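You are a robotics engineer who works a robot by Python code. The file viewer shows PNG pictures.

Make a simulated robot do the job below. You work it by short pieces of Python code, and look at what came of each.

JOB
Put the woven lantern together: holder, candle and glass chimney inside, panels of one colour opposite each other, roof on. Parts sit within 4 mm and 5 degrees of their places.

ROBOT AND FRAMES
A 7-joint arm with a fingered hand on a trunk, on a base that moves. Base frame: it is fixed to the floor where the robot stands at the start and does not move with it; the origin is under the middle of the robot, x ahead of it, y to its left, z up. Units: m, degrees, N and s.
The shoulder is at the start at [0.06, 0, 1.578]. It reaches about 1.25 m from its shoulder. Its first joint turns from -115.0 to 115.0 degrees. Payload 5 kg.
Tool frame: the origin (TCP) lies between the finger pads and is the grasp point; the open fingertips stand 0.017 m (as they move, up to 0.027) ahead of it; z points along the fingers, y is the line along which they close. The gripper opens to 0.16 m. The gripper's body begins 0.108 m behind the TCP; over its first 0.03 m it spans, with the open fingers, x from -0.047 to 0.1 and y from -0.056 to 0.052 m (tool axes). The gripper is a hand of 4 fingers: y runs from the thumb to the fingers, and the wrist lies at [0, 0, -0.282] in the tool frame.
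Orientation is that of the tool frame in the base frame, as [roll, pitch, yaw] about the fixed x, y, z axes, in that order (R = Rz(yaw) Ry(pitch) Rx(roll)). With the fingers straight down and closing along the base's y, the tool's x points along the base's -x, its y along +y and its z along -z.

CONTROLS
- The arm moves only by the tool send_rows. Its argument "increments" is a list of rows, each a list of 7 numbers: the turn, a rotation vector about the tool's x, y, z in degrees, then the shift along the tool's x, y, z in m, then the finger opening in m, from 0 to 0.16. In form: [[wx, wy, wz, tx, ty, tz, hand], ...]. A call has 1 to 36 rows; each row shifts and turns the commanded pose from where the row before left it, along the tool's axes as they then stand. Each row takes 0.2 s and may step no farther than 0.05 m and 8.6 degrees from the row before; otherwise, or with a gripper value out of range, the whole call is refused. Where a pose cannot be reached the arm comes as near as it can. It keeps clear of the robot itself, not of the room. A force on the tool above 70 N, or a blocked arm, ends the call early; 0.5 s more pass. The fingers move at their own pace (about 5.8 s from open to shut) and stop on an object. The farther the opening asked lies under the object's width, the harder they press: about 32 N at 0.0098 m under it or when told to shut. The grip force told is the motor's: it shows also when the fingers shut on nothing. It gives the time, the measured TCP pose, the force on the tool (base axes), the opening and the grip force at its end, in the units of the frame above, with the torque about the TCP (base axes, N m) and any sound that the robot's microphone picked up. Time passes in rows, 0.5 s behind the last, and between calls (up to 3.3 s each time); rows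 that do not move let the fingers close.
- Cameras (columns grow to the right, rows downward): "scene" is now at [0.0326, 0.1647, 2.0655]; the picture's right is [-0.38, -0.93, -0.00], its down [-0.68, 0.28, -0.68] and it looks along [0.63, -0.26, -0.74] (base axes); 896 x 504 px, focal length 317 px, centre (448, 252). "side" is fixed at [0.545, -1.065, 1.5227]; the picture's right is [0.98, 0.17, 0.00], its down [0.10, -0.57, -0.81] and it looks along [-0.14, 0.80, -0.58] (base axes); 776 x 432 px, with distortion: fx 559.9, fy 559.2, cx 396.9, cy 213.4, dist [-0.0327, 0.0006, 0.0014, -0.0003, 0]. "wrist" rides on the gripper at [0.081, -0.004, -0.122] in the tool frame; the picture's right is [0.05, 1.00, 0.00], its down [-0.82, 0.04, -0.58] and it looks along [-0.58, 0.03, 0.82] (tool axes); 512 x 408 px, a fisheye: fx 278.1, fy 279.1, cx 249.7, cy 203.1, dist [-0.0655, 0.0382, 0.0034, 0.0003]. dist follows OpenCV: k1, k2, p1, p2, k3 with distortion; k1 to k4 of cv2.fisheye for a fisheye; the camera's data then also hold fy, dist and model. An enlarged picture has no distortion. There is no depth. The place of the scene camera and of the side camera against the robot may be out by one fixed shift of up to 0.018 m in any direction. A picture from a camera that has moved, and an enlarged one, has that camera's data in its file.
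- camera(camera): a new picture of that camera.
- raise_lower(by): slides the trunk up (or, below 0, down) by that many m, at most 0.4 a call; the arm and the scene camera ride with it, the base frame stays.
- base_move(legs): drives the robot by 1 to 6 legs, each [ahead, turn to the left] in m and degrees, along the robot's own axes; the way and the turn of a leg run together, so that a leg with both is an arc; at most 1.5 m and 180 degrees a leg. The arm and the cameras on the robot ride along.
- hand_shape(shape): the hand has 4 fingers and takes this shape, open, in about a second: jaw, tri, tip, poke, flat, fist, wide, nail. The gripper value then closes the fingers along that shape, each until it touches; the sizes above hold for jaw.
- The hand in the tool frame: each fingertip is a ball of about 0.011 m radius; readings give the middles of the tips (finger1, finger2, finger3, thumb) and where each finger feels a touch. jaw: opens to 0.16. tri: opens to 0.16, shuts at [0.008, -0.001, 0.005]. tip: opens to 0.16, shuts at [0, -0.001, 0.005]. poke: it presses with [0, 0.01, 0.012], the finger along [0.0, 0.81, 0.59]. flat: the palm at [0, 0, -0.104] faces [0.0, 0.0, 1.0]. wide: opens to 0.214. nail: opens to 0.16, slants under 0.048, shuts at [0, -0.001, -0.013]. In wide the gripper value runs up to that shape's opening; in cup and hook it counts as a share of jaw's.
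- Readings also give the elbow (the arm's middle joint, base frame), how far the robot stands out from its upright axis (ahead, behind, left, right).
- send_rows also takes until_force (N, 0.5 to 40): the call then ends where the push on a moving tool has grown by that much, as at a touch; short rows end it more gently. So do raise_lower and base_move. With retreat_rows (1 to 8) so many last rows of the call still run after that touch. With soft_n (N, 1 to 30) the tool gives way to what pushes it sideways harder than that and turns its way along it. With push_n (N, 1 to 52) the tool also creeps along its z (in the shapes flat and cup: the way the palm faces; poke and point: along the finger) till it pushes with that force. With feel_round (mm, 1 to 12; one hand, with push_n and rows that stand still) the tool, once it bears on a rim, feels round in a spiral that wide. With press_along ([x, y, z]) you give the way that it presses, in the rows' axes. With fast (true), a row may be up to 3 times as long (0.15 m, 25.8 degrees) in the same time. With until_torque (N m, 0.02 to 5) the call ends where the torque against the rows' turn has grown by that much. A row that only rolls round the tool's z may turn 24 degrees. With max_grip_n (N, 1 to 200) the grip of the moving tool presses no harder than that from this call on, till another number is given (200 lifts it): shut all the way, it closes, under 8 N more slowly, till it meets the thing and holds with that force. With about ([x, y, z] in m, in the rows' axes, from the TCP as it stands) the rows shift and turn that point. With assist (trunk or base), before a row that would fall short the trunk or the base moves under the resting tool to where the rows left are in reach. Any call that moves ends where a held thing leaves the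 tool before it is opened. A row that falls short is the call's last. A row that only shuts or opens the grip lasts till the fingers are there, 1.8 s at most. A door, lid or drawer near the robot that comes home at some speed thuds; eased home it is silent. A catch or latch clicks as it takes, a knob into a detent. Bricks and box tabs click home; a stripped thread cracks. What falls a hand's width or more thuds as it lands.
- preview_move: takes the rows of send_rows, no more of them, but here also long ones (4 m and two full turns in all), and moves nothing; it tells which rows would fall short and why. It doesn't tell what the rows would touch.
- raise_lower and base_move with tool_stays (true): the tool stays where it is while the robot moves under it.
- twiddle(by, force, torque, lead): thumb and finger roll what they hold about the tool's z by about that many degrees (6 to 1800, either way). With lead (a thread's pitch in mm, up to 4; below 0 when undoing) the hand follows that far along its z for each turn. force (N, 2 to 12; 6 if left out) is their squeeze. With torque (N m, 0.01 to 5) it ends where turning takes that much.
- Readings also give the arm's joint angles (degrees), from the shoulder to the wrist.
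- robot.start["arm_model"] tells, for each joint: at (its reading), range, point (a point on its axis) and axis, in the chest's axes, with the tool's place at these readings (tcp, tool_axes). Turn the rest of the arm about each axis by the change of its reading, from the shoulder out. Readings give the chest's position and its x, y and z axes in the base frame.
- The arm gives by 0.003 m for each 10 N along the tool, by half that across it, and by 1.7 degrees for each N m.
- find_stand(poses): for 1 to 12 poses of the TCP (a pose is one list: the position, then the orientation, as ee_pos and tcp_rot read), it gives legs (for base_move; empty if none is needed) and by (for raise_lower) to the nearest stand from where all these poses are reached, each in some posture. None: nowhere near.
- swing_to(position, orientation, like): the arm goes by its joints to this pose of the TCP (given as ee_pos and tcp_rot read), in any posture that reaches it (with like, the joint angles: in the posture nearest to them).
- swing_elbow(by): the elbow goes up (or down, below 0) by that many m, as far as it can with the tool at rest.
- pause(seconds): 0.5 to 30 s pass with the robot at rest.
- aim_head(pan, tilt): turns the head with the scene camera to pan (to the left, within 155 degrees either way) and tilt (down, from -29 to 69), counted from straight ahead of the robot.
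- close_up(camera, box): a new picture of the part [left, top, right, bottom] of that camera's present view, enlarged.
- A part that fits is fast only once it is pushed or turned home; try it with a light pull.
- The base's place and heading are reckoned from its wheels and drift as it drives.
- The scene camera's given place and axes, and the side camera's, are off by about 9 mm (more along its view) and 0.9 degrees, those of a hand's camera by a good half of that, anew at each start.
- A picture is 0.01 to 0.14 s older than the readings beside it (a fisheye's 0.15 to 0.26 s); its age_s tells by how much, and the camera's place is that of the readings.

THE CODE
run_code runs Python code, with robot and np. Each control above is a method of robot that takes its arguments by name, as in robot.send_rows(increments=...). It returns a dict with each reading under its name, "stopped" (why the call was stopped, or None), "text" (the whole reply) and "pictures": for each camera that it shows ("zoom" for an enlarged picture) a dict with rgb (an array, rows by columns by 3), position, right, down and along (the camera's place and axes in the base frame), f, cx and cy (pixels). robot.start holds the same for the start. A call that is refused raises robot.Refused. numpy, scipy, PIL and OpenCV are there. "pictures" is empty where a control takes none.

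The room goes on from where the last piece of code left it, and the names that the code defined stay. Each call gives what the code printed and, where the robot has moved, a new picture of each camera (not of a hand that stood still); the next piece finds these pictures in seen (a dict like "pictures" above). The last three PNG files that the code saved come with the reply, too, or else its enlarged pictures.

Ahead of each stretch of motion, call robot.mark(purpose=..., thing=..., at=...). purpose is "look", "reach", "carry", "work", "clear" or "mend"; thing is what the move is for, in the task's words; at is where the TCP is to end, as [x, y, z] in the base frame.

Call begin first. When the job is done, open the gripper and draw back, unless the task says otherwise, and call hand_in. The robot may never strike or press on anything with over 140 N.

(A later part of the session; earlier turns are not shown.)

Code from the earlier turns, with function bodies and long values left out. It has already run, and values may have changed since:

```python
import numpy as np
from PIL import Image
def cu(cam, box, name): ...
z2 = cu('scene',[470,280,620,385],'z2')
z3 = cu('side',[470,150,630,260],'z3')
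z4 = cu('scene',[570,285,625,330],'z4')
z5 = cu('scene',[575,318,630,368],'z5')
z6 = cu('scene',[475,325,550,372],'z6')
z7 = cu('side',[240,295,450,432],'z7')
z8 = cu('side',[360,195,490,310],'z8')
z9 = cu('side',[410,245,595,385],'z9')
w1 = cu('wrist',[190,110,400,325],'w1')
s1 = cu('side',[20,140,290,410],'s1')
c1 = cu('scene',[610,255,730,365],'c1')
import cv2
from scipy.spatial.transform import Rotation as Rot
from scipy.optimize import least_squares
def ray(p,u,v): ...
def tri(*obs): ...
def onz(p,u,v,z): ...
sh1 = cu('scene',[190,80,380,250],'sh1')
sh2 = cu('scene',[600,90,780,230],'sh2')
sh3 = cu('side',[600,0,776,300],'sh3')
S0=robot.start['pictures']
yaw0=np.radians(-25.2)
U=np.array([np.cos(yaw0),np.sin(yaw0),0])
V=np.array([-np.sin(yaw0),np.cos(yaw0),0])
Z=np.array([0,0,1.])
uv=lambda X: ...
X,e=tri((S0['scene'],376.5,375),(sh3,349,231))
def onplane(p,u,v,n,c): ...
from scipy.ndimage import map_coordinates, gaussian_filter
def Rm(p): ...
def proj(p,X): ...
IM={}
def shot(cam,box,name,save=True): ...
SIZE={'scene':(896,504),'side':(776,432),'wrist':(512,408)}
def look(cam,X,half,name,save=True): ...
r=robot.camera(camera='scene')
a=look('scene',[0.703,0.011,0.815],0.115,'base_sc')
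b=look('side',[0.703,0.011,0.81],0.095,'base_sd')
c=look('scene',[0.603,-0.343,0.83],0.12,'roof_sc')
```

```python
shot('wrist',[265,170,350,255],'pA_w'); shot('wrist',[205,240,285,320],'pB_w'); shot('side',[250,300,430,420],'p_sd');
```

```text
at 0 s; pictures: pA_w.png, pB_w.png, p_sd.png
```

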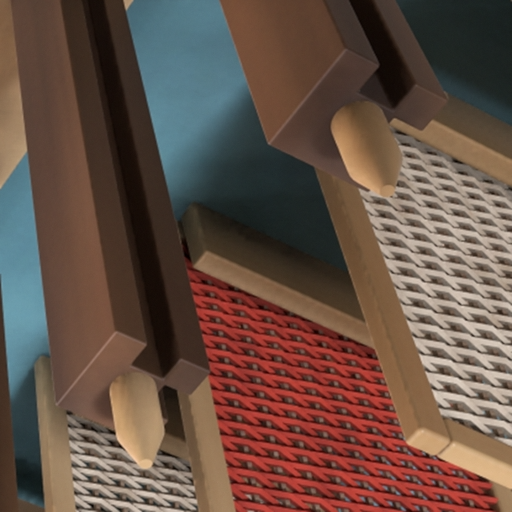

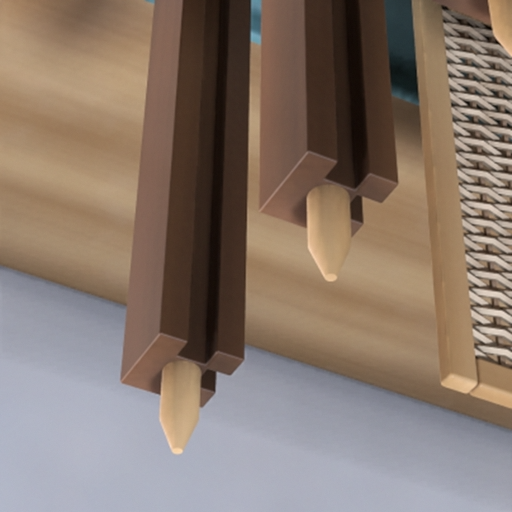

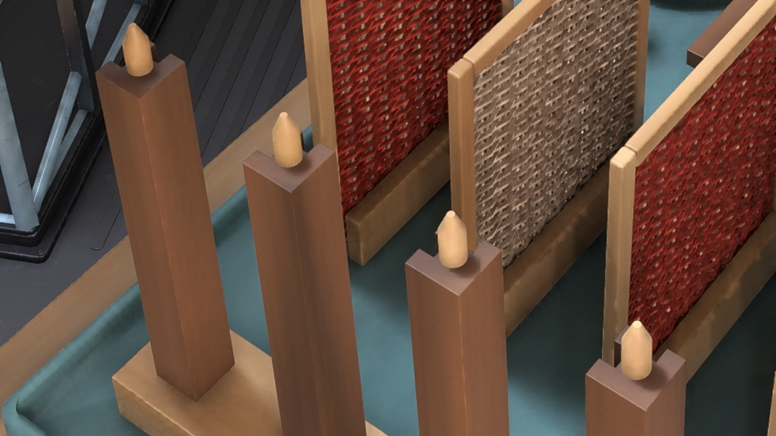

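```python
for n,p,cam in [('z4',z4,'scene'),('z5',z5,'scene'),('z6',z6,'scene'),('z2',z2,'scene'),('z7',z7,'side'),('z8',z8,'side'),('z9',z9,'side'),('z3',z3,'side'),('w1',w1,'wrist'),('s1',s1,'side'),('c1',c1,'scene')]:
    q=dict(p);q['cam']=cam;q['rgb']=np.asarray(q['rgb']).astype(np.uint8);IM[n]=q
P={};PRI={}
def par(n,v,s=None):
    P[n]=np.array(v,float).ravel()
    if s is not None: PRI[n]=(P[n].copy(),np.array(s,float))
par('c_scene',np.zeros(6),[.012]*3+[.012]*3); par('c_side',np.zeros(6),[.012]*3+[.012]*3); par('c_wrist',np.zeros(6),[.006]*3+[.004]*3)
def cor(p,Q=None):
    Q=Q or P; c=Q['c_'+p['cam']]; R0=Rm(p); u_,_,vt=np.linalg.svd(R0); R0=u_@vt
    R=R0@Rot.from_rotvec(c[:3]).as_matrix(); pos=np.array(p['position'])+R0@c[3:]
    g=p.get('grp')
    if g and g in Q:
        e=Q[g]; R=Rot.from_rotvec(e[:3]).as_matrix()@R; pos=pos+e[3:]
    q={k:v for k,v in p.items()}; q['position']=pos; q['right'],q['down'],q['along']=R.T
    return q
def Rz(a): return np.array([[np.cos(a),-np.sin(a),0],[np.sin(a),np.cos(a),0],[0,0,1]])
def place(o,l):
    R=Rz(o[3])
    if len(o)>4: R=R@Rot.from_rotvec([o[4],o[5],0]).as_matrix()
    return o[:3]+np.array(l,float)@R.T
SG={'NL':(-1,1),'FL':(1,1),'FR':(1,-1),'NR':(-1,-1)}
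par('base',[.703,.011,.82,yaw0]); par('bd',[.0965,.071,.0085,.019])
par('roof',[.603,-.343,.824,yaw0]); par('rd',[.095,.04])
for i,xy in enumerate([(.306,-.6025),(.369,-.6326),(.433,-.662),(.497,-.692)]): par(f'post{i+1}',[*xy,.995,yaw0,0,0],[1,1,1,1,.01,.01])
par('pd',[.013,.022,.17])
for i in range(4): par(f'pan{i+1}',[*(U*(.54+.065*i)+V*(-.26))[:2],.96,yaw0,0,0],[1,1,1,1,.002,.02])
par('nd',[.003,.065,.16])
OBS=[]
def ob(im,fn,u,v,s=1.2): OBS.append((im,fn,np.array([u,v],float),s))
def m_base(k): return lambda Q: place(Q['base'],[SG[k][0]*Q['bd'][0],SG[k][1]*Q['bd'][0],0])
def m_hole(h,k):
    if h=='C': return lambda Q: place(Q['base'],[SG[k][0]*Q['bd'][3],SG[k][1]*Q['bd'][3],0])
    return lambda Q: place(Q['base'],[SG[h][0]*Q['bd'][1]+SG[k][0]*Q['bd'][2],SG[h][1]*Q['bd'][1]+SG[k][1]*Q['bd'][2],0])
def m_roof(k,o='roof'): return lambda Q: place(Q[o],[SG[k][0]*Q['rd'][0],SG[k][1]*Q['rd'][0],0])
def m_rh(k,o='roof'): return lambda Q: place(Q[o],[SG[k][0]*Q['bd'][1],SG[k][1]*Q['bd'][1],0])
m_knob=lambda Q: place(Q['roof'],[0,0,Q['rd'][1]])
def m_post(o,k,bot=0):
    if k=='tip': return lambda Q: place(Q[o],[0,0,Q['pd'][1]])
    return lambda Q: place(Q[o],[SG[k][0]*Q['pd'][0],SG[k][1]*Q['pd'][0],-bot*Q['pd'][2]])
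def m_pan(o,k,bot=0): return lambda Q: place(Q[o],[SG[k][0]*Q['nd'][0],SG[k][1]*Q['nd'][1],-bot*Q['nd'][2]])
def many(im,mk,d,s=1.2):
    for k,(u,v) in d.items(): ob(im,mk(k),u,v,s)
many('base_sc',m_base,dict(FL=(263,51),FR=(665,69),NR=(641,450),NL=(200,429)))
many('base_sd',m_base,dict(NL=(276,44),FL=(677,174),FR=(515,390),NR=(84,232)))
for h,d in dict(FL=dict(FL=(295,83),FR=(329,84),NR=(324,114),NL=(289,113)),FR=dict(FL=(593,96),FR=(628,97),NR=(626,129),NL=(590,127)),NL=dict(FL=(250,361),FR=(287,362),NR=(282,397),NL=(244,395)),NR=dict(FL=(570,376),FR=(608,377),NR=(605,413),NL=(567,411)),C=dict(FL=(407,202),FR=(488,206),NR=(481,280),NL=(398,277))).items(): many('base_sc',lambda k,h=h:m_hole(h,k),d)
for h,d in dict(NL=dict(NL=(293,69),FL=(326,80),FR=(311,96),NR=(278,85)),FL=dict(NL=(588,166),FL=(626,178),FR=(614,196),NR=(576,183)),NR=dict(NL=(154,207),FL=(189,220),FR=(171,238),NR=(136,225)),FR=dict(NL=(466,320),FL=(506,335),FR=(491,355),NR=(451,340)),C=dict(NL=(361,168),FL=(442,196),FR=(409,236),NR=(327,206))).items(): many('base_sd',lambda k,h=h:m_hole(h,k),d)
many('roof_sc',m_roof,dict(FL=(237,73),FR=(621,90),NR=(668,445),NL=(246,424))); many('roof_sc',m_rh,dict(FL=(289,117),FR=(576,130),NR=(608,391),NL=(300,376))); ob('roof_sc',m_knob,451,214,2)
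many('z9',m_roof,dict(NL=(309,32),FL=(604,157),FR=(461,376),NR=(139,214))); many('z9',m_rh,dict(NL=(326,68),FL=(546.5,164),FR=(437,321))); ob('z9',m_knob,382,140,2)
def posts(im,i,d,bot=0): many(im,lambda k:m_post(f'post{i}',k,bot),d,1.5)
posts('z5',1,dict(FL=(510,191),NR=(585,249),NL=(525,247),tip=(568,192))); posts('z5',2,dict(FL=(453,20),NR=(527,74),NL=(467,71),tip=(511,18)))
posts('z5',1,dict(NL=(362,445),NR=(416,449),FL=(348,396)),1); posts('z5',2,dict(NL=(317,281),NR=(369,284),FL=(304,235)),1)
posts('z4',4,dict(FL=(401,57),NR=(475,109),NL=(416,106),tip=(457,49))); posts('z4',4,dict(NL=(269,352),NR=(322,355),FL=(257,307)),1); posts('z4',3,dict(FL=(453,218),NR=(532,274),NL=(470,271),tip=(512,214)))
posts('z5',3,dict(NL=(274,127),NR=(325,130),FL=(263,85)),1)
posts('p_sd',1,dict(NR=(96,73),FR=(139,96),FL=(185,62),tip=(133,25))); posts('p_sd',1,dict(NR=(157,374),FR=(196,400),FL=(235,363)),1)
posts('p_sd',2,dict(NR=(244,165),FR=(291,192),FL=(335,152),tip=(284,115))); posts('p_sd',3,dict(NR=(405,264),FR=(458,294),FL=(501,251),tip=(450,214))); posts('p_sd',4,dict(NR=(586,375),FR=(646,407),FL=(685,360),tip=(637,324)))
posts('pA_w',1,dict(FR=(271,143),NR=(347,48),NL=(447,98),tip=(388,190))); posts('pA_w',2,dict(FR=(57,404),NR=(117,331),NL=(208,371),tip=(145,464)))
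posts('pB_w',3,dict(FR=(260,210),NR=(308,151),NL=(397,184),tip=(331,277))); posts('pB_w',4,dict(FR=(122,381),NR=(160,333),NL=(244,360),tip=(177,451)))
def pans(im,i,d,bot=0): many(im,lambda k:m_pan(f'pan{i}',k,bot),d,2)
pans('panA_sc',4,dict(FL=(259,38),FR=(558,51),NR=(560,61)));pans('panA_sc',3,dict(FL=(286,181),FR=(596,195),NR=(599,206)));pans('panB_sc',2,dict(FL=(260,48),FR=(596,64),NR=(599,76)));pans('panB_sc',1,dict(FL=(293,223),FR=(644,240),NR=(647,253)))
pans('panB_sc',1,dict(NL=(197,437)),1);pans('panB_sc',2,dict(NL=(170,270)),1);pans('panB_sc',3,dict(NL=(146,114)),1);pans('panA_sc',4,dict(NL=(184,260)),1)
pans('pan_sd',1,dict(NR=(104,173),FR=(117,178),NL=(273,30),FL=(283,35)));pans('pan_sd',2,dict(NR=(227,239),FR=(239,244),NL=(390,85),FL=(400,90)));pans('pan_sd',3,dict(NR=(361,313),FR=(375,319),NL=(518,145),FL=(529,149)));pans('pan_sd',4,dict(NR=(510,395),FR=(525,401),NL=(658,209),FL=(669,214)))
EXTRA=[]
def solve(names=None,obs=None,verbose=True,extra=True):
    names=names or list(P); obs=OBS if obs is None else obs
    idx=np.cumsum([0]+[len(P[n]) for n in names])
    ims=sorted(set(o[0] for o in obs))
    def unpack(x):
        Q=dict(P)
        for i,n in enumerate(names): Q[n]=x[idx[i]:idx[i+1]]
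        return Q
    def res(x,split=False):
        Q=unpack(x); out=[];per={}
        for im in ims:
            os_=[o for o in obs if o[0]==im]; c=cor(IM[im],Q); rr=[]
            pts=[o for o in os_ if len(o)==4]
            if pts:
                e=(proj(c,[o[1](Q) for o in pts])-np.array([o[2] for o in pts]))/np.array([o[3] for o in pts])[:,None]; rr.append(e.ravel())
            for o in os_:
                if len(o)==5: rr.append(o[4](c,Q,o)/o[3])
            per[im]=np.concatenate(rr); out.append(per[im])
        for n in names:
            if n in PRI: out.append((Q[n]-PRI[n][0])/PRI[n][1])
        if extra:
            for f in EXTRA: out.append(np.atleast_1d(f(Q)))
        return per if split else np.concatenate(out)
    x0=np.concatenate([P[n] for n in names])
    s=least_squares(res,x0,x_scale=.001,loss='soft_l1',f_scale=2,max_nfev=25)
    P.update({k:v.copy() for k,v in unpack(s.x).items()})
    sd=np.sqrt(np.diag(np.linalg.pinv(s.jac.T@s.jac)))
    if verbose:
        print({k:round(float(np.sqrt(np.mean(v**2))),2) for k,v in res(s.x,True).items()})
        for i,n in enumerate(names): print(n,P[n],'+-',sd[idx[i]:idx[i+1]])
EXTRA.append(lambda Q:np.array([Q[f'post{i}'][2]-Q['post1'][2] for i in (2,3,4)]+[Q[f'pan{i}'][2]-Q['pan1'][2] for i in (2,3,4)])/.0001)
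import time;t=time.time();solve();print(time.time()-t)
```

```text
{'base_sc': 0.35, 'base_sd': 0.47, 'pA_w': 0.38, 'pB_w': 0.36, 'p_sd': 0.6, 'panA_sc': 0.29, 'panB_sc': 0.39, 'pan_sd': 0.48, 'roof_sc': 0.45, 'z4': 0.44, 'z5': 0.55, 'z9': 0.49}
c_scene [ 0.0036  0.0094  0.0023 -0.0021  0.0048  0.0029] +- [0.0019 0.0037 0.0038 0.0081 0.0052 0.0091]
c_side [ 0.0063 -0.0012 -0.0008  0.0058  0.0125 -0.0004] +- [0.0015 0.0041 0.003  0.0052 0.0043 0.0061]
c_wrist [-0.007   0.0006 -0.0014  0.0004  0.0004 -0.0017] +- [0.0043 0.0047 0.0046 0.0037 0.0037 0.0038]
base [ 0.7041  0.0014  0.8202 -0.4458] +- [0.0069 0.0075 0.0064 0.005 ]
bd [0.0956 0.0707 0.0083 0.0187] +- [0.0009 0.0007 0.0001 0.0002]
roof [ 0.604  -0.3529  0.824  -0.4471] +- [0.0056 0.005  0.0063 0.0051]
rd [0.0957 0.0329] +- [0.0009 0.0012]
post1 [ 0.3069 -0.6059  0.9935 -0.4406  0.0007 -0.0008] +- [0.0039 0.0039 0.0051 0.0102 0.0023 0.0024]
post2 [ 0.3708 -0.6366  0.9935 -0.4498  0.002   0.0012] +- [0.0041 0.0039 0.0051 0.0114 0.0029 0.0031]
post3 [ 0.4344 -0.6669  0.9935 -0.4472  0.0027 -0.0012] +- [0.0044 0.004  0.0051 0.0117 0.003  0.0033]
post4 [ 0.4982 -0.6973  0.9935 -0.444   0.0003 -0.0023] +- [0.0048 0.0041 0.0051 0.0122 0.003  0.0033]
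pd [0.0107 0.0207 0.1709] +- [0.0001 0.0003 0.0017]
pan1 [ 0.3701 -0.4742  0.9649 -0.4442  0.      0.0163] +- [0.0042 0.0042 0.0053 0.0079 0.0019 0.0076]
pan2 [ 0.4364 -0.5057  0.9649 -0.4451 -0.0003  0.0169] +- [0.0045 0.0042 0.0053 0.0077 0.0019 0.0082]
pan3 [ 0.5031 -0.5375  0.9649 -0.4453 -0.0005  0.018 ] +- [0.0048 0.0042 0.0053 0.0077 0.0019 0.0088]
pan4 [ 0.5694 -0.5692  0.9649 -0.4453 -0.0005  0.0145] +- [0.0052 0.0042 0.0053 0.0076 0.0019 0.0095]
nd [0.003  0.0642 0.1675] +- [0.0002 0.0006 0.0025]
2.461110830307007
at 0 s; pictures: none, as the robot has not moved
```

```python
look('side',[0.445,-0.31,0.84],0.05,'hold_sd'); look('scene',[0.44,-0.32,0.84],0.055,'hold_sc'); look('side',[0.51,-0.225,0.87],0.085,'chim_sd');
c=cor(IM['pA_w']);o=P['post1']
for px in [(347,48),(381,65),(358,91),(391,107),(416,83),(447,98),(423,128),(271,143)]:
    print(px,(onz(c,*px,o[2])-o[:3])@Rz(o[3])*1000)
```

```text
(347, 48) [-10.7175 -10.658    0.    ]
(381, 65) [-10.7808  -3.5583   0.    ]
(358, 91) [-4.8193 -3.7914  0.    ]
(391, 107) [-4.9192  3.2162  0.    ]
(416, 83) [-10.7683   3.9251   0.    ]
(447, 98) [-10.9064  10.5298   0.    ]
(423, 128) [-4.1233 10.8344  0.    ]
(271, 143) [ 10.9123 -10.5941   0.    ]
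at 0 s; pictures: hold_sd.png, hold_sc.png, chim_sd.png
```

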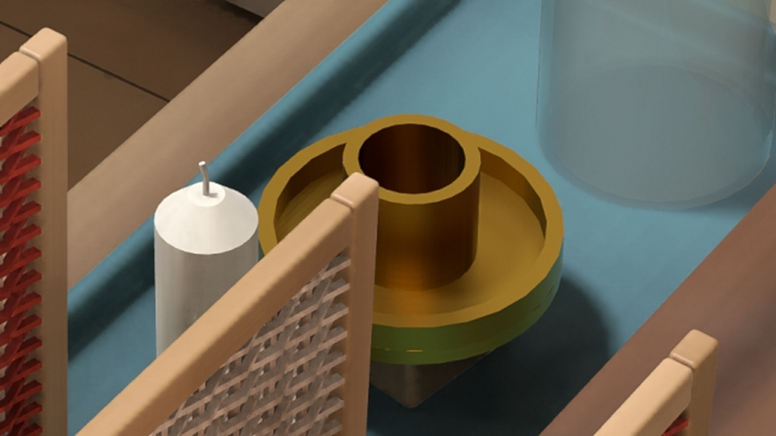

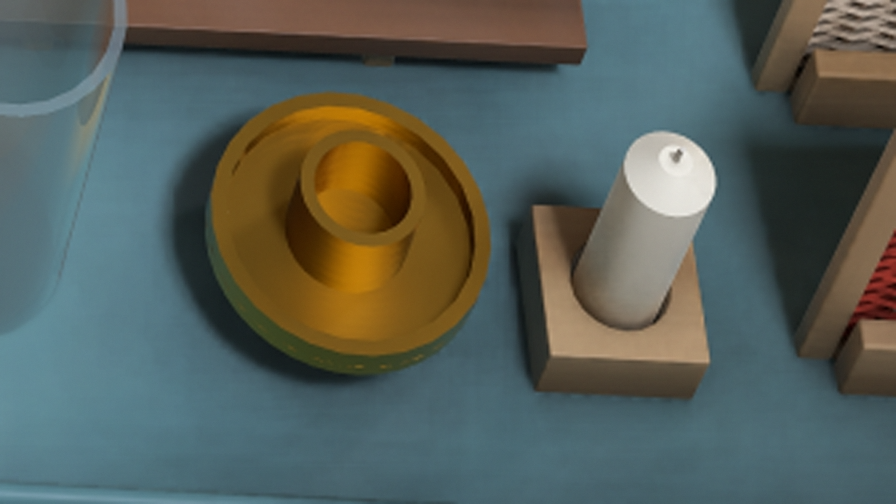

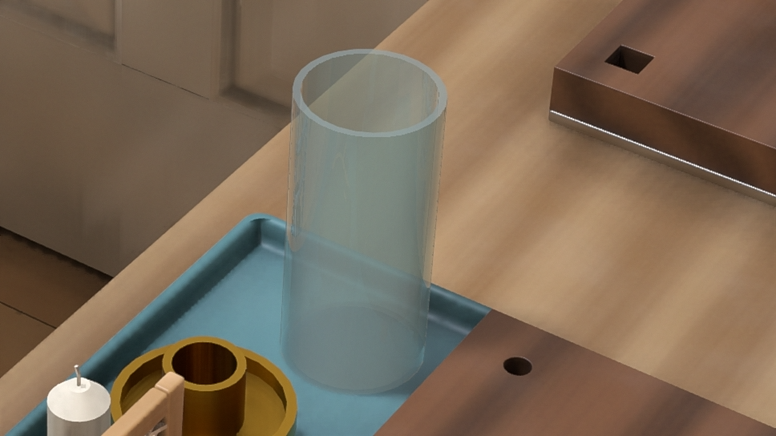

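```python
TH=np.linspace(0,2*np.pi,241)
def circ(o,r,dz=0,th=TH):
    o=np.array(o,float)
    if len(o)==3: o=np.r_[o,0]
    return place(o,np.c_[r*np.cos(th),r*np.sin(th),np.full(len(th),dz)])
def curve_res(c,Q,o):
    pl=proj(c,o[1](Q)); pts=o[2]; A=pl[:-1];D=pl[1:]-A; L2=(D**2).sum(1)
    W=pts[:,None,:]-A[None]; t=np.clip((W*D).sum(2)/L2,0,1); d2=((W-t[...,None]*D)**2).sum(2); j=d2.argmin(1)
    w=W[np.arange(len(pts)),j]; return (w[:,0]*D[j,1]-w[:,1]*D[j,0])/np.sqrt(L2[j])
def obc(im,fn,pts,s=1.5,to=None): (OBS if to is None else to).append((im,fn,np.array(pts,float),s,curve_res))
def overlay(im,curves,name=None,pts=None,gain=1):
    img=np.clip(IM[im]['rgb'].astype(float)*gain,0,255).astype(np.uint8).copy(); c=cor(IM[im])
    for cv in curves:
        pl=proj(c,cv); cv2.polylines(img,[np.round((pl-.5)*16).astype(np.int32)],False,(0,255,0),1,cv2.LINE_AA,4)
    if pts is not None:
        for q in pts: cv2.circle(img,(int(q[0]),int(q[1])),2,(255,0,255),-1)
    Image.fromarray(img).save((name or im+'_o')+'.png')
n0=len(OBS)
par('hold',[.447,-.313,.83]); par('hd',[.034,.0305,.015,.012,.02,-.006,-.011])  # rim out,in ; socket out,in ; socket top ; floor ; dish underside
par('cand',[.418,-.37,.885]); par('cd',[.011,.006])
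par('chim',[.51,-.235,.92]); par('gd',[.028,.025,.125])
f_rimo=lambda Q:circ(Q['hold'],Q['hd'][0]); f_rimi=lambda Q:circ(Q['hold'],Q['hd'][1]); f_sko=lambda Q:circ(Q['hold'],Q['hd'][2],Q['hd'][4]); f_ski=lambda Q:circ(Q['hold'],Q['hd'][3],Q['hd'][4])
f_skb=lambda Q:circ(Q['hold'],Q['hd'][2],Q['hd'][5]); f_rimb=lambda Q:circ(Q['hold'],Q['hd'][0],Q['hd'][6])
f_cand=lambda Q:circ(Q['cand'],Q['cd'][0]); f_go=lambda Q:circ(Q['chim'],Q['gd'][0]); f_gi=lambda Q:circ(Q['chim'],Q['gd'][1]); f_gb=lambda Q:circ(Q['chim'],Q['gd'][0],-Q['gd'][2])
obc('hold_sd',f_rimo,[(258,222),(564,228),(412,328),(312,143),(515,152),(521,297)]);obc('hold_sc',f_rimo,[(212,207),(492,240),(337,93),(365,356)])
obc('hold_sd',f_rimi,[(275,220),(547,228),(412,315)]);obc('hold_sc',f_rimi,[(227,208),(476,238),(338,107),(364,341)])
obc('hold_sd',f_sko,[(343,158),(481,160),(411,114),(412,204)]);obc('hold_sc',f_sko,[(301,180),(425,195),(357,129),(369,246)])
obc('hold_sd',f_ski,[(358,158),(466,159),(411,124),(412,193)]);obc('hold_sc',f_ski,[(314,182),(412,193),(358,141),(368,233)])
obc('hold_sd',f_skb,[(410,289)]);obc('hold_sc',f_skb,[(353,292)]);obc('hold_sd',f_rimb,[(408,365)]);obc('hold_sc',f_rimb,[(358,375)])
obc('hold_sd',f_cand,[(154,219),(259,217),(207,254)]);obc('hold_sc',f_cand,[(624,167),(716,181),(663,131),(676,217)])
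f_ct=lambda Q:Q['cand']+[0,0,Q['cd'][1]]
ob('hold_sd',f_ct,206,194);ob('hold_sc',f_ct,675,161)
obc('chim_sd',f_go,[(292,91),(448,96),(368,49),(371,137)]);obc('z6',f_go,[(160,150),(322,165),(235,83),(248,230)])
obc('chim_sd',f_gi,[(301,91),(439,96),(371,132)]);obc('chim_sd',f_gb,[(355,394)]);obc('z6',f_gb,[(212,381)],3)
solve(['hold','hd','cand','cd','chim','gd'],OBS[n0:],extra=False)
cs=[f(P) for f in (f_rimo,f_rimi,f_sko,f_ski,f_skb,f_rimb,f_cand,f_go,f_gb)]
overlay('hold_sd',cs);overlay('hold_sc',cs)
zt=P['chim'][2]-P['gd'][2];print('tray z',zt)
c=cor(IM['hold_sd'])
for px in [(411,408),(370,382),(492,350)]:
    X=onz(c,*px,zt); print(px,X,(X-P['hold'])@Rz(P['base'][3])*1000)
c=cor(IM['chim_sd']); A=m_base('NR')(P)
for dz in (.018,.02,.022,.024,.026): print(dz,proj(c,A-[0,0,dz]))
```

```text
{'chim_sd': 0.25, 'hold_sc': 0.34, 'hold_sd': 0.37, 'z6': 0.37}
hold [ 0.4553 -0.3116  0.8339] +- [0.0001 0.0001 0.0002]
hd [ 0.0353  0.0313  0.0156  0.0122  0.0193 -0.0066 -0.0115] +- [0.0001 0.0002 0.0001 0.0001 0.0003 0.0005 0.0005]
cand [ 0.4191 -0.3719  0.8819] +- [0.0001 0.0002 0.0003]
cd [0.0112 0.0069] +- [0.0001 0.0005]
chim [ 0.5046 -0.228   0.9246] +- [0.0002 0.0003 0.0004]
gd [0.0292 0.026  0.1259] +- [0.0002 0.0004 0.0009]
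tray z 0.7987140579923988
(411, 408) [ 0.4598 -0.3357  0.7987] [ 14.4482 -19.7637 -35.1442]
(370, 382) [ 0.4492 -0.3289  0.7987] [  1.9538 -18.1773 -35.1442]
(492, 350) [ 0.4756 -0.3133  0.7987] [ 19.0518   7.2773 -35.1442]
0.018 [[550.8299  99.143 ]]
0.02 [[550.409  102.7242]]
0.022 [[549.989  106.2988]]
0.024 [[549.5697 109.8667]]
0.026 [[549.1512 113.4279]]
at 0 s; pictures: hold_sd_o.png, hold_sc_o.png
```

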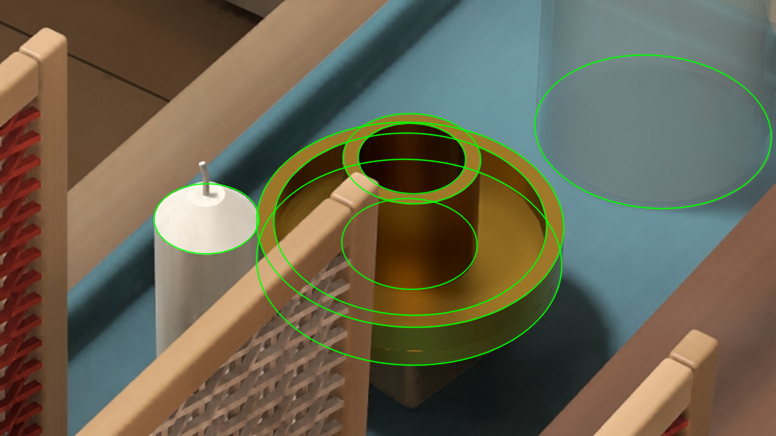

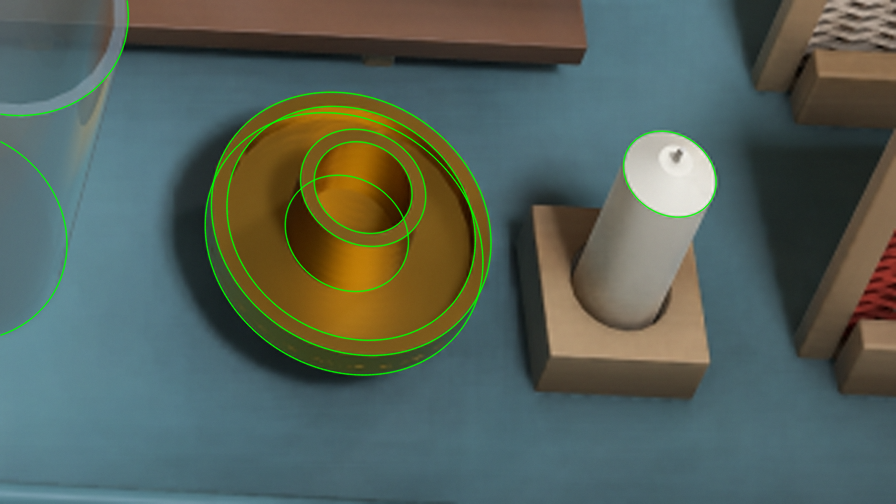

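```python
def pose(r): return np.array(r['ee_pos'],float), Rot.from_euler('xyz',r['tcp_rot'],degrees=True).as_matrix()
def tips(r):
    p,R=pose(r); return p+np.array(r['fingertips'])@R.T
def ball(c,X,r=.011):
    d=X-c['position'];d/=np.linalg.norm(d);a=np.cross(d,[0.3,0.2,1]);a/=np.linalg.norm(a);b=np.cross(d,a)
    return X+r*(np.outer(np.cos(TH),a)+np.outer(np.sin(TH),b))
last=robot.start
print(last['ee_pos'],last['tcp_rot'])
T=tips(last)
for cam,X,h,n in [('side',T[1],.04,'f_sd'),('side',T[3],.04,'t_sd'),('scene',T[1],.05,'f_sc')]:
    look(cam,X,h,n,False); c=cor(IM[n]); overlay(n,[ball(c,t) for t in T],gain=1.5)
```

```text
[0.2467, -0.6873, 1.095] [-180.0, 0.0, -180.0]
at 0 s; pictures: f_sd_o.png, t_sd_o.png, f_sc_o.png
```

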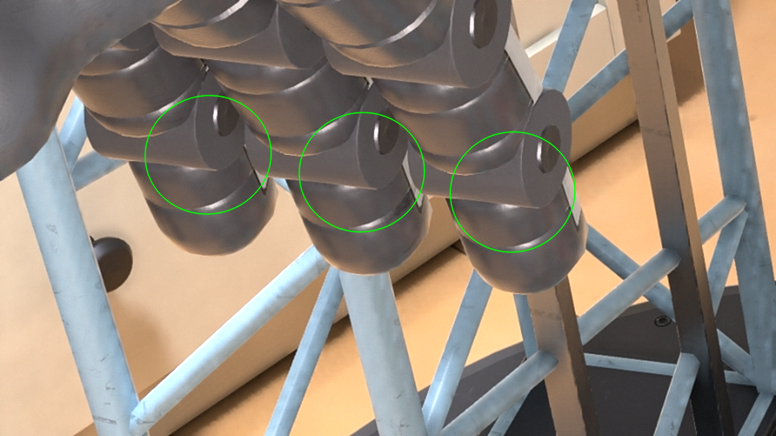

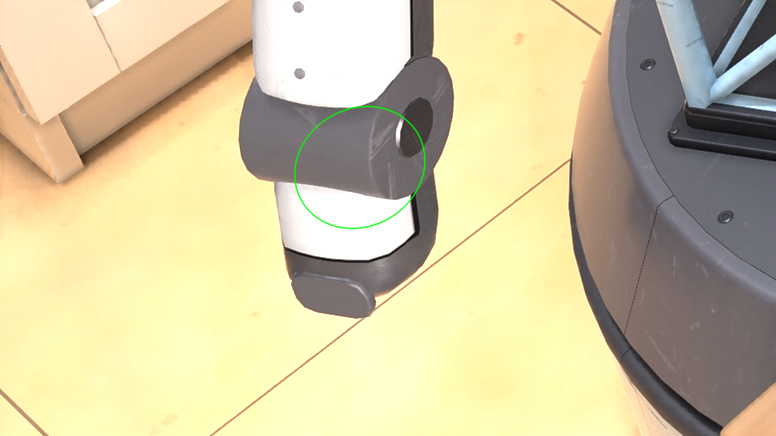

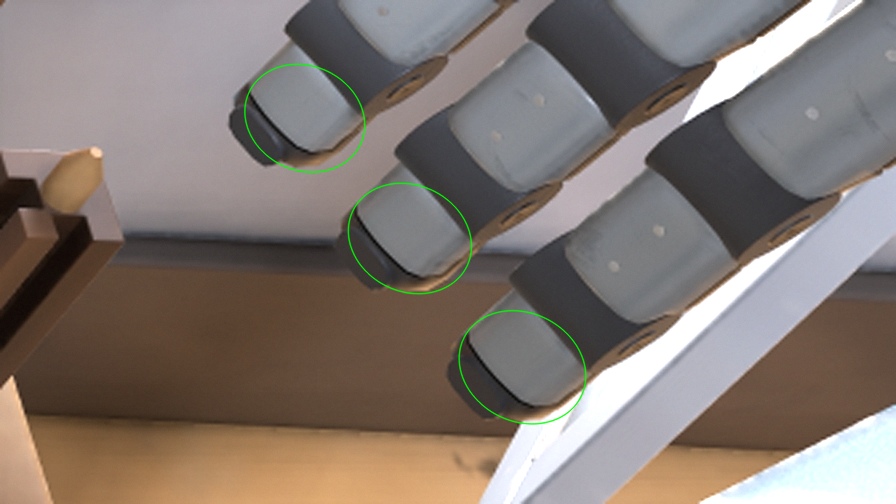

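```python
for cam,X,h,n in [('wrist',T[1],.045,'f_w'),('wrist',T[3],.035,'t_w')]:
    look(cam,X,h,n,False); c=cor(IM[n]); overlay(n,[ball(c,t) for t in T],gain=1.5)
look('side',[0.458,-0.31,0.81],0.022,'foot_sd',False); overlay('foot_sd',[],gain=2.5)
```

```text
at 0 s; pictures: f_w_o.png, t_w_o.png, foot_sd_o.png
```

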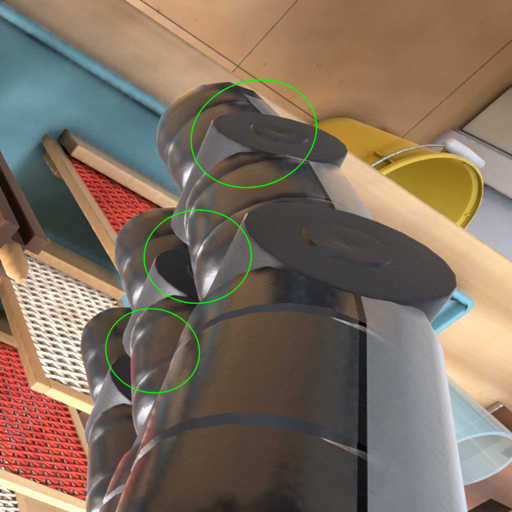

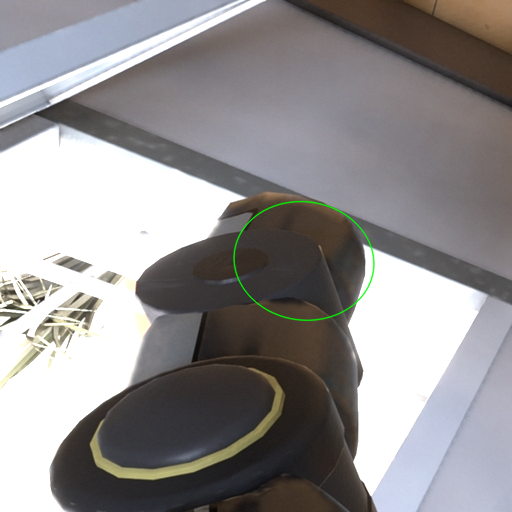

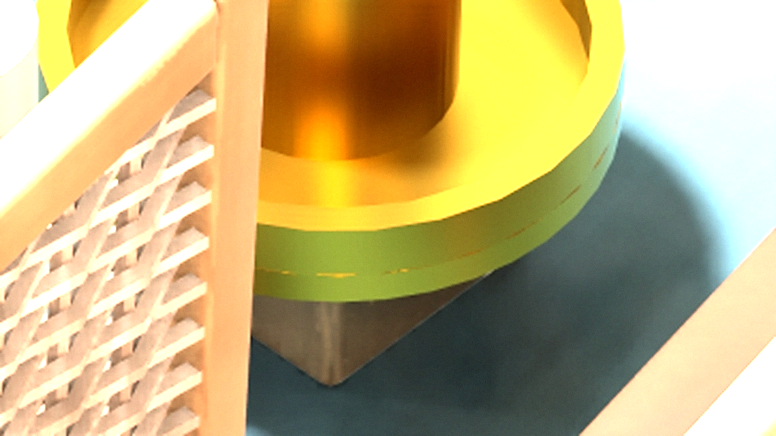

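```python
for im,d in dict(f_sd={0:(205,196),1:(363,215),2:(520,234)},t_sd={3:(368,238)},f_sc={2:(302,112),1:(409,234),0:(521,364)},f_w={0:(216,138),1:(168,255),2:(127,349)},t_w={3:(295,256)}).items():
    for i,(u,v) in d.items(): ob(im,lambda Q,X=T[i].copy():X,u,v,7)
solve()
zt=P['chim'][2]-P['gd'][2]; c=cor(IM['foot_sd'])
F=[(onz(c,*px,zt)-P['hold'])@Rz(P['base'][3])*1000 for px in [(333,389),(252,336),(497,268)]];print(F)
print([np.degrees(np.arctan2(*(v[1::-1]))) for v in (F[0],F[0]-F[1],F[2]-F[0])])
def Rdown(psi):
    a=np.radians(psi);x=np.array([np.cos(a),np.sin(a),0]);z=np.array([0,0,-1.]);return np.c_[x,np.cross(z,x),z]
def psi_of(R): return np.degrees(np.arctan2(R[1,0],R[0,0]))
def elbow_circle(sh,tcp):
    w=np.array(tcp)+[0,0,.282];d=w-sh;L=np.linalg.norm(d);n=d/L;a=(.5**2-.462**2+L*L)/(2*L);r=np.sqrt(.25-a*a)
    up=Z-n*(n@Z);up/=np.linalg.norm(up);rt=np.cross(n,up)
    return w,[(s,sh+n*a+r*(up*np.cos(np.radians(s))+rt*np.sin(np.radians(s)))) for s in (0,30,60)]
for zs in (1.578,1.33,1.23):
    for name,t in [('far panel',P['base'][:3]+U*.071+Z*.35),('far post',P['post4'][:3]+Z*.04),('pan4',P['pan4'][:3]+Z*.2)]:
        w,es=elbow_circle(np.array([.06,0,zs]),t); out=[]
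        for s,e in es:
            pts=e+np.linspace(0,1,30)[:,None]*(w-e); out.append(round(float(np.min(np.hypot(np.maximum(0,.65-pts@U),np.maximum(0,1.6-pts[:,2])))),3))
        print(zs,name,out)
```

```text
{'base_sc': 0.35, 'base_sd': 0.47, 'chim_sd': 0.25, 'f_sc': 0.12, 'f_sd': 0.5, 'f_w': 0.6, 'hold_sc': 0.34, 'hold_sd': 0.37, 'pA_w': 0.37, 'pB_w': 0.38, 'p_sd': 0.62, 'panA_sc': 0.3, 'panB_sc': 0.39, 'pan_sd': 0.48, 'roof_sc': 0.46, 't_sd': 2.09, 't_w': 0.42, 'z4': 0.44, 'z5': 0.55, 'z6': 0.36, 'z9': 0.49}
c_scene [ 0.0035  0.0116  0.0043 -0.0007  0.0057  0.0089] +- [0.0017 0.0032 0.0033 0.0044 0.0032 0.0071]
c_side [0.0059 0.0011 0.0011 0.0008 0.0055 0.0072] +- [0.0015 0.0035 0.0026 0.0029 0.0013 0.0038]
c_wrist [-0.0081  0.0024  0.0018  0.0054  0.0013 -0.0058] +- [0.0036 0.0045 0.0037 0.0012 0.001  0.001 ]
base [ 0.6988 -0.0016  0.8284 -0.4488] +- [0.0033 0.0047 0.0021 0.0042]
bd [0.0946 0.07   0.0082 0.0185] +- [0.0006 0.0004 0.0001 0.0002]
roof [ 0.5987 -0.3519  0.8323 -0.45  ] +- [0.0023 0.0025 0.0019 0.0044]
rd [0.0947 0.0326] +- [0.0006 0.0012]
post1 [ 0.304  -0.6013  1.0001 -0.4437  0.0008 -0.0007] +- [0.0006 0.0006 0.0009 0.0097 0.0022 0.0023]
post2 [ 0.3672 -0.6318  1.0001 -0.4528  0.002   0.0014] +- [0.0009 0.0007 0.0009 0.011  0.0028 0.003 ]
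post3 [ 0.43   -0.662   1.0001 -0.4507  0.0025 -0.001 ] +- [0.0013 0.0009 0.0009 0.0114 0.0029 0.0033]
post4 [ 0.493  -0.6921  1.0001 -0.4478 -0.     -0.0022] +- [0.0018 0.0011 0.001  0.012  0.0029 0.0033]
pd [0.0106 0.0204 0.169 ] +- [0.0001 0.0002 0.0012]
pan1 [ 0.367  -0.4711  0.9718 -0.4472 -0.      0.0166] +- [0.0011 0.0013 0.0011 0.0074 0.0019 0.0076]
pan2 [ 0.4325 -0.5024  0.9717 -0.448  -0.0003  0.0172] +- [0.0013 0.0014 0.0011 0.0072 0.0019 0.0082]
pan3 [ 0.4983 -0.5341  0.9718 -0.4483 -0.0006  0.0183] +- [0.0017 0.0014 0.0011 0.0072 0.0019 0.0088]
pan4 [ 0.5638 -0.5657  0.9718 -0.4483 -0.0005  0.0149] +- [0.002  0.0016 0.0011 0.0071 0.0019 0.0094]
nd [0.003  0.0635 0.1656] +- [0.0002 0.0004 0.0021]
hold [ 0.4517 -0.3106  0.8421] +- [0.0017 0.0024 0.0018]
hd [ 0.0349  0.031   0.0154  0.0121  0.0191 -0.0065 -0.0114] +- [0.0002 0.0002 0.0002 0.0002 0.0003 0.0005 0.0005]
cand [ 0.4158 -0.3701  0.8896] +- [0.0014 0.0019 0.0016]
cd [0.0111 0.0068] +- [0.0002 0.0005]
chim [ 0.5007 -0.228   0.9318] +- [0.002  0.0029 0.0014]
gd [0.0289 0.0258 0.1246] +- [0.0003 0.0004 0.0012]
[array([ 14.6503, -19.8429, -34.8289]), array([  1.8027, -18.0036, -34.8289]), array([ 19.122 ,   8.8338, -34.8289])]
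[np.float64(-53.560948865701285), np.float64(-8.147204064467894), np.float64(81.13698611223343)]
1.578 far panel [0.034, 0.025, 0.045]
1.578 far post [0.106, 0.146, 0.198]
1.578 pan4 [0.017, 0.043, 0.086]
1.33 far panel [0.082, 0.08, 0.106]
1.33 far post [0.16, 0.196, 0.241]
1.33 pan4 [0.072, 0.092, 0.125]
1.23 far panel [0.103, 0.105, 0.13]
1.23 far post [0.194, 0.222, 0.258]
1.23 pan4 [0.099, 0.114, 0.14]
at 0 s; pictures: none, as the robot has not moved
```

```python
LOG=[]
def show(r):
    global last
    last=r; LOG.append(r); p,R=pose(r)
    print('stopped:',r['stopped']);print(' t',r['time'],'pos',p,'psi %.2f'%psi_of(R),'lean',np.degrees(R[:2,2]).round(2),'F',r['contact_force'],'T',r['wrist_torque'],'open',r['opening'],'grip',r['grip_force'])
    print(' tips',r['fingertips'],'q',r['joint angles'],'elbow uvz',uv(np.array(r['elbow'])).round(3))
    for k in r:
        if k not in robot.start: print(' ',k,':',r[k])
robot.mark(purpose='reach',thing='holder',at=[0.2467,-0.6873,1.095])
r=robot.raise_lower(by=-0.35,tool_stays=True); print(r['text']); show(r)
```

```text
time: 5.9
ee_pos: [0.2489, -0.6875, 1.0951]
tcp_rot: [-180.0, 0.0, -180.0]
contact_force: [0.1, 0.3, -0.2]
wrist_torque: [0.02, -0.01, -0.03]
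opening: 0.1602
grip_force: 0.1
shape: jaw
fingertips: [[0.0301, 0.0894, 0.0061], [0.0002, 0.0899, 0.0067], [-0.03, 0.0906, 0.006], [0.0001, -0.0918, 0.0037]]
joint angles: [106.3, 43.1, 47.7, 92.3, -35.3, 60.7, -138.4]
elbow: [-0.0137, -0.3551, 1.5729]
trunk travel left (down, up): [-0.583, 0.407]
robot x, y, heading: [-0.0027, -0.0002, 0.0]
stands out: [0.314, 0.31, 0.35, 0.795]
chest position: [0.0003, -0.0007, 1.2271]
chest axes: [[1.0, 0.0, 0.0], [0.0, 1.0, 0.0001], [0.0, -0.0001, 1.0]]
head pan, tilt: [-22.3, 47.4]
stopped: None
 t 5.9 pos [ 0.2489 -0.6875  1.0951] psi -180.00 lean [ 0. -0.] F [0.1, 0.3, -0.2] T [0.02, -0.01, -0.03] open 0.1602 grip 0.1
 tips [[0.0301, 0.0894, 0.0061], [0.0002, 0.0899, 0.0067], [-0.03, 0.0906, 0.006], [0.0001, -0.0918, 0.0037]] q [106.3, 43.1, 47.7, 92.3, -35.3, 60.7, -138.4] elbow uvz [ 0.139 -0.327  1.573]
at 6 s; pictures: scene, wrist, side
```

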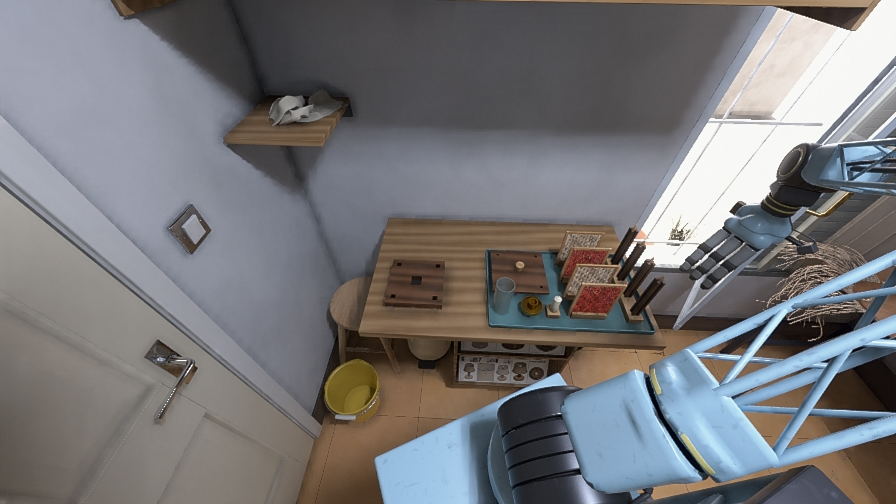

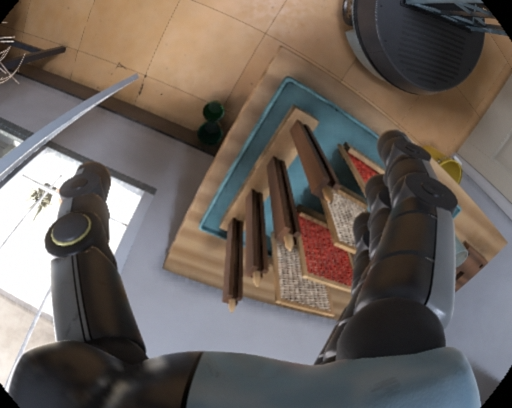

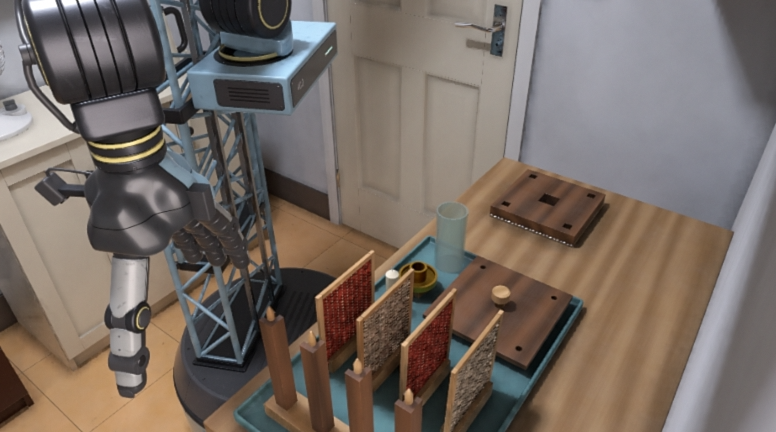

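```python
for k,v in seen.items(): print(k,v['position'],v['along'],v['right'])
def seg(fa,fb,t0=.12,t1=.88): return lambda Q:(lambda A,B:np.array([A+(B-A)*t0,A+(B-A)*t1]))(fa(Q),fb(Q))
ORD=['NL','FL','FR','NR']
def square(mk): return [seg(mk(ORD[i]),mk(ORD[(i+1)%4])) for i in range(4)]
def loc(o,l): return lambda Q:place(Q[o],l(Q) if callable(l) else l)
E_base=square(m_base); E_hole={h:square(lambda k,h=h:m_hole(h,k)) for h in ORD+['C']}
E_roof=square(m_roof); par('rr',[.0055])
E_rh={k:(lambda Q,k=k:place(Q['roof'],np.c_[SG[k][0]*Q['bd'][1]+Q['rr'][0]*np.cos(TH[::3]),SG[k][1]*Q['bd'][1]+Q['rr'][0]*np.sin(TH[::3]),0*TH[::3]])) for k in ORD}
def samples(pl,step):
    s=np.r_[0,np.cumsum(np.linalg.norm(np.diff(pl,axis=0),axis=1))]; n=max(2,int(s[-1]/step)); t=(np.arange(n)+.5)/n*s[-1]
    f=lambda t:np.c_[np.interp(t,s,pl[:,0]),np.interp(t,s,pl[:,1])]
    d=f(t+1)-f(t-1); d/=np.linalg.norm(d,axis=1)[:,None]; return f(t),d,np.c_[-d[:,1],d[:,0]]
GR={}
def grads(im):
    key=(im,id(IM[im]['rgb']))
    if key not in GR:
        I=np.sqrt(IM[im]['rgb'].astype(float)+4)*16
        GR.clear(); GR[key]=(gaussian_filter(I,(1,1,0),order=(0,1,0)),gaussian_filter(I,(1,1,0),order=(1,0,0)))
    return GR[key]
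def samp(G,xy):
    return np.stack([map_coordinates(G[...,k],[xy[...,1]-.5,xy[...,0]-.5],order=1,mode='constant') for k in range(3)],-1)
def auto(im,fns,wide=20,fine=2.5,thr=2.5,to=None,s=1.5,draw=False,maxn=8,mask=None):
    c=cor(IM[im]);gx,gy=grads(im);H,W=gx.shape[:2]; S=[]
    for fn in fns:
        x,d,n=samples(proj(c,fn(P)),6); ok=(x[:,0]>5)&(x[:,0]<W-5)&(x[:,1]>5)&(x[:,1]<H-5)
        if mask is not None: ok&=mask(x)
        S.append((x[ok],d[ok],n[ok]))
    X=np.vstack([a[0] for a in S]);N=np.vstack([a[2] for a in S]); best=(-1,np.zeros(2))
    for du in range(-wide,wide+1):
        for dv in range(-wide,wide+1):
            i=np.clip((X[:,1]+dv).astype(int),0,H-1);j=np.clip((X[:,0]+du).astype(int),0,W-1)
            a=gx[i,j];b=gy[i,j]
            sc=np.clip(np.linalg.norm(a*N[:,:1]+b*N[:,1:],axis=1)-np.linalg.norm(b*N[:,:1]-a*N[:,1:],axis=1),0,10).sum()
            if sc>best[0]: best=(sc,np.array([du,dv],float))
    sh=best[1]; allp=[]; offs=np.arange(-fine,fine+.01,.1)
    for fn,(x,d,n) in zip(fns,S):
        if len(x)==0: continue
        xy=x[:,None,None,:]+sh+offs[None,:,None,None]*n[:,None,None,:]+np.arange(-3,4)[None,None,:,None]*d[:,None,None,:]
        a=samp(gx,xy).mean(2);b=samp(gy,xy).mean(2)
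        g=np.linalg.norm(a*n[:,None,:1]+b*n[:,None,1:],axis=2); gt=np.linalg.norm(a*d[:,None,:1]+b*d[:,None,1:],axis=2)
        g=gaussian_filter(g,(0,4),mode='nearest')
        j=g.argmax(1);ii=np.arange(len(x)); ok=(j>1)&(j<len(offs)-2)&(g[ii,j]>thr)&(gt[ii,j]<.35*g[ii,j])
        pts=(x+sh+offs[j][:,None]*n)[ok]
        if len(pts)>=2: obc(im,fn,pts,s*np.sqrt(max(1,len(pts)/maxn)),to); allp+=list(pts)
    print(im,'shift',sh,'pts',len(allp),'/',len(X))
    if draw: overlay(im,[fn(P) for fn in fns],pts=allp)
    return sh
def grp(im,g,sr=.0005,st=.0007):
    IM[im]['grp']=g
    if g not in P: par(g,np.zeros(6),[sr]*3+[st]*3)
for n in ('pA_w','pB_w'): grp(n,'g0')
look('scene',P['base'][:3],0.115,'base_sc2',False); grp('base_sc2','gs1'); auto('base_sc2',E_base+sum(E_hole.values(),[]),draw=True)
look('scene',P['hold'][:3]+[0,0,.03],0.09,'hold_sc2',False); grp('hold_sc2','gs1'); auto('hold_sc2',[f_rimo,f_sko,f_ski,f_cand,f_go],draw=True)
look('scene',P['roof'][:3],0.115,'roof_sc2',False); grp('roof_sc2','gs1'); auto('roof_sc2',E_roof+list(E_rh.values()))
look('scene',(P['post2'][:3]+P['post3'][:3])/2,0.115,'post_sc2',False); grp('post_sc2','gs1')
def E_ptop(o): return [seg(m_post(o,'FL'),m_post(o,'FR')),seg(m_post(o,'FR'),m_post(o,'NR'))]
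def E_pvert(o,ks=ORD,t0=.03,t1=.95): return [seg(m_post(o,k),m_post(o,k,1),t0,t1) for k in ks]
auto('post_sc2',sum([E_ptop(f'post{i}')+E_pvert(f'post{i}',['FL','NR']) for i in (1,2,3,4)],[]),wide=8,draw=True)
```

```text
scene [0.0326 0.1649 1.7154] [ 0.6263 -0.2568 -0.7361] [-0.3795 -0.9252 -0.0001]
wrist [ 0.1668 -0.6916  1.2167] [ 0.5769  0.0287 -0.8163] [-0.0521  0.9987 -0.0018]
side [ 0.545  -1.065   1.5227] [-0.1415  0.7996 -0.5836] [0.9847 0.1743 0.    ]
base_sc2 shift [0. 1.] pts 256 / 285
hold_sc2 shift [1. 1.] pts 273 / 277
roof_sc2 shift [1. 1.] pts 185 / 230
post_sc2 shift [1. 1.] pts 289 / 307
at 6 s; pictures: base_sc2_o.png, hold_sc2_o.png, post_sc2_o.png
```

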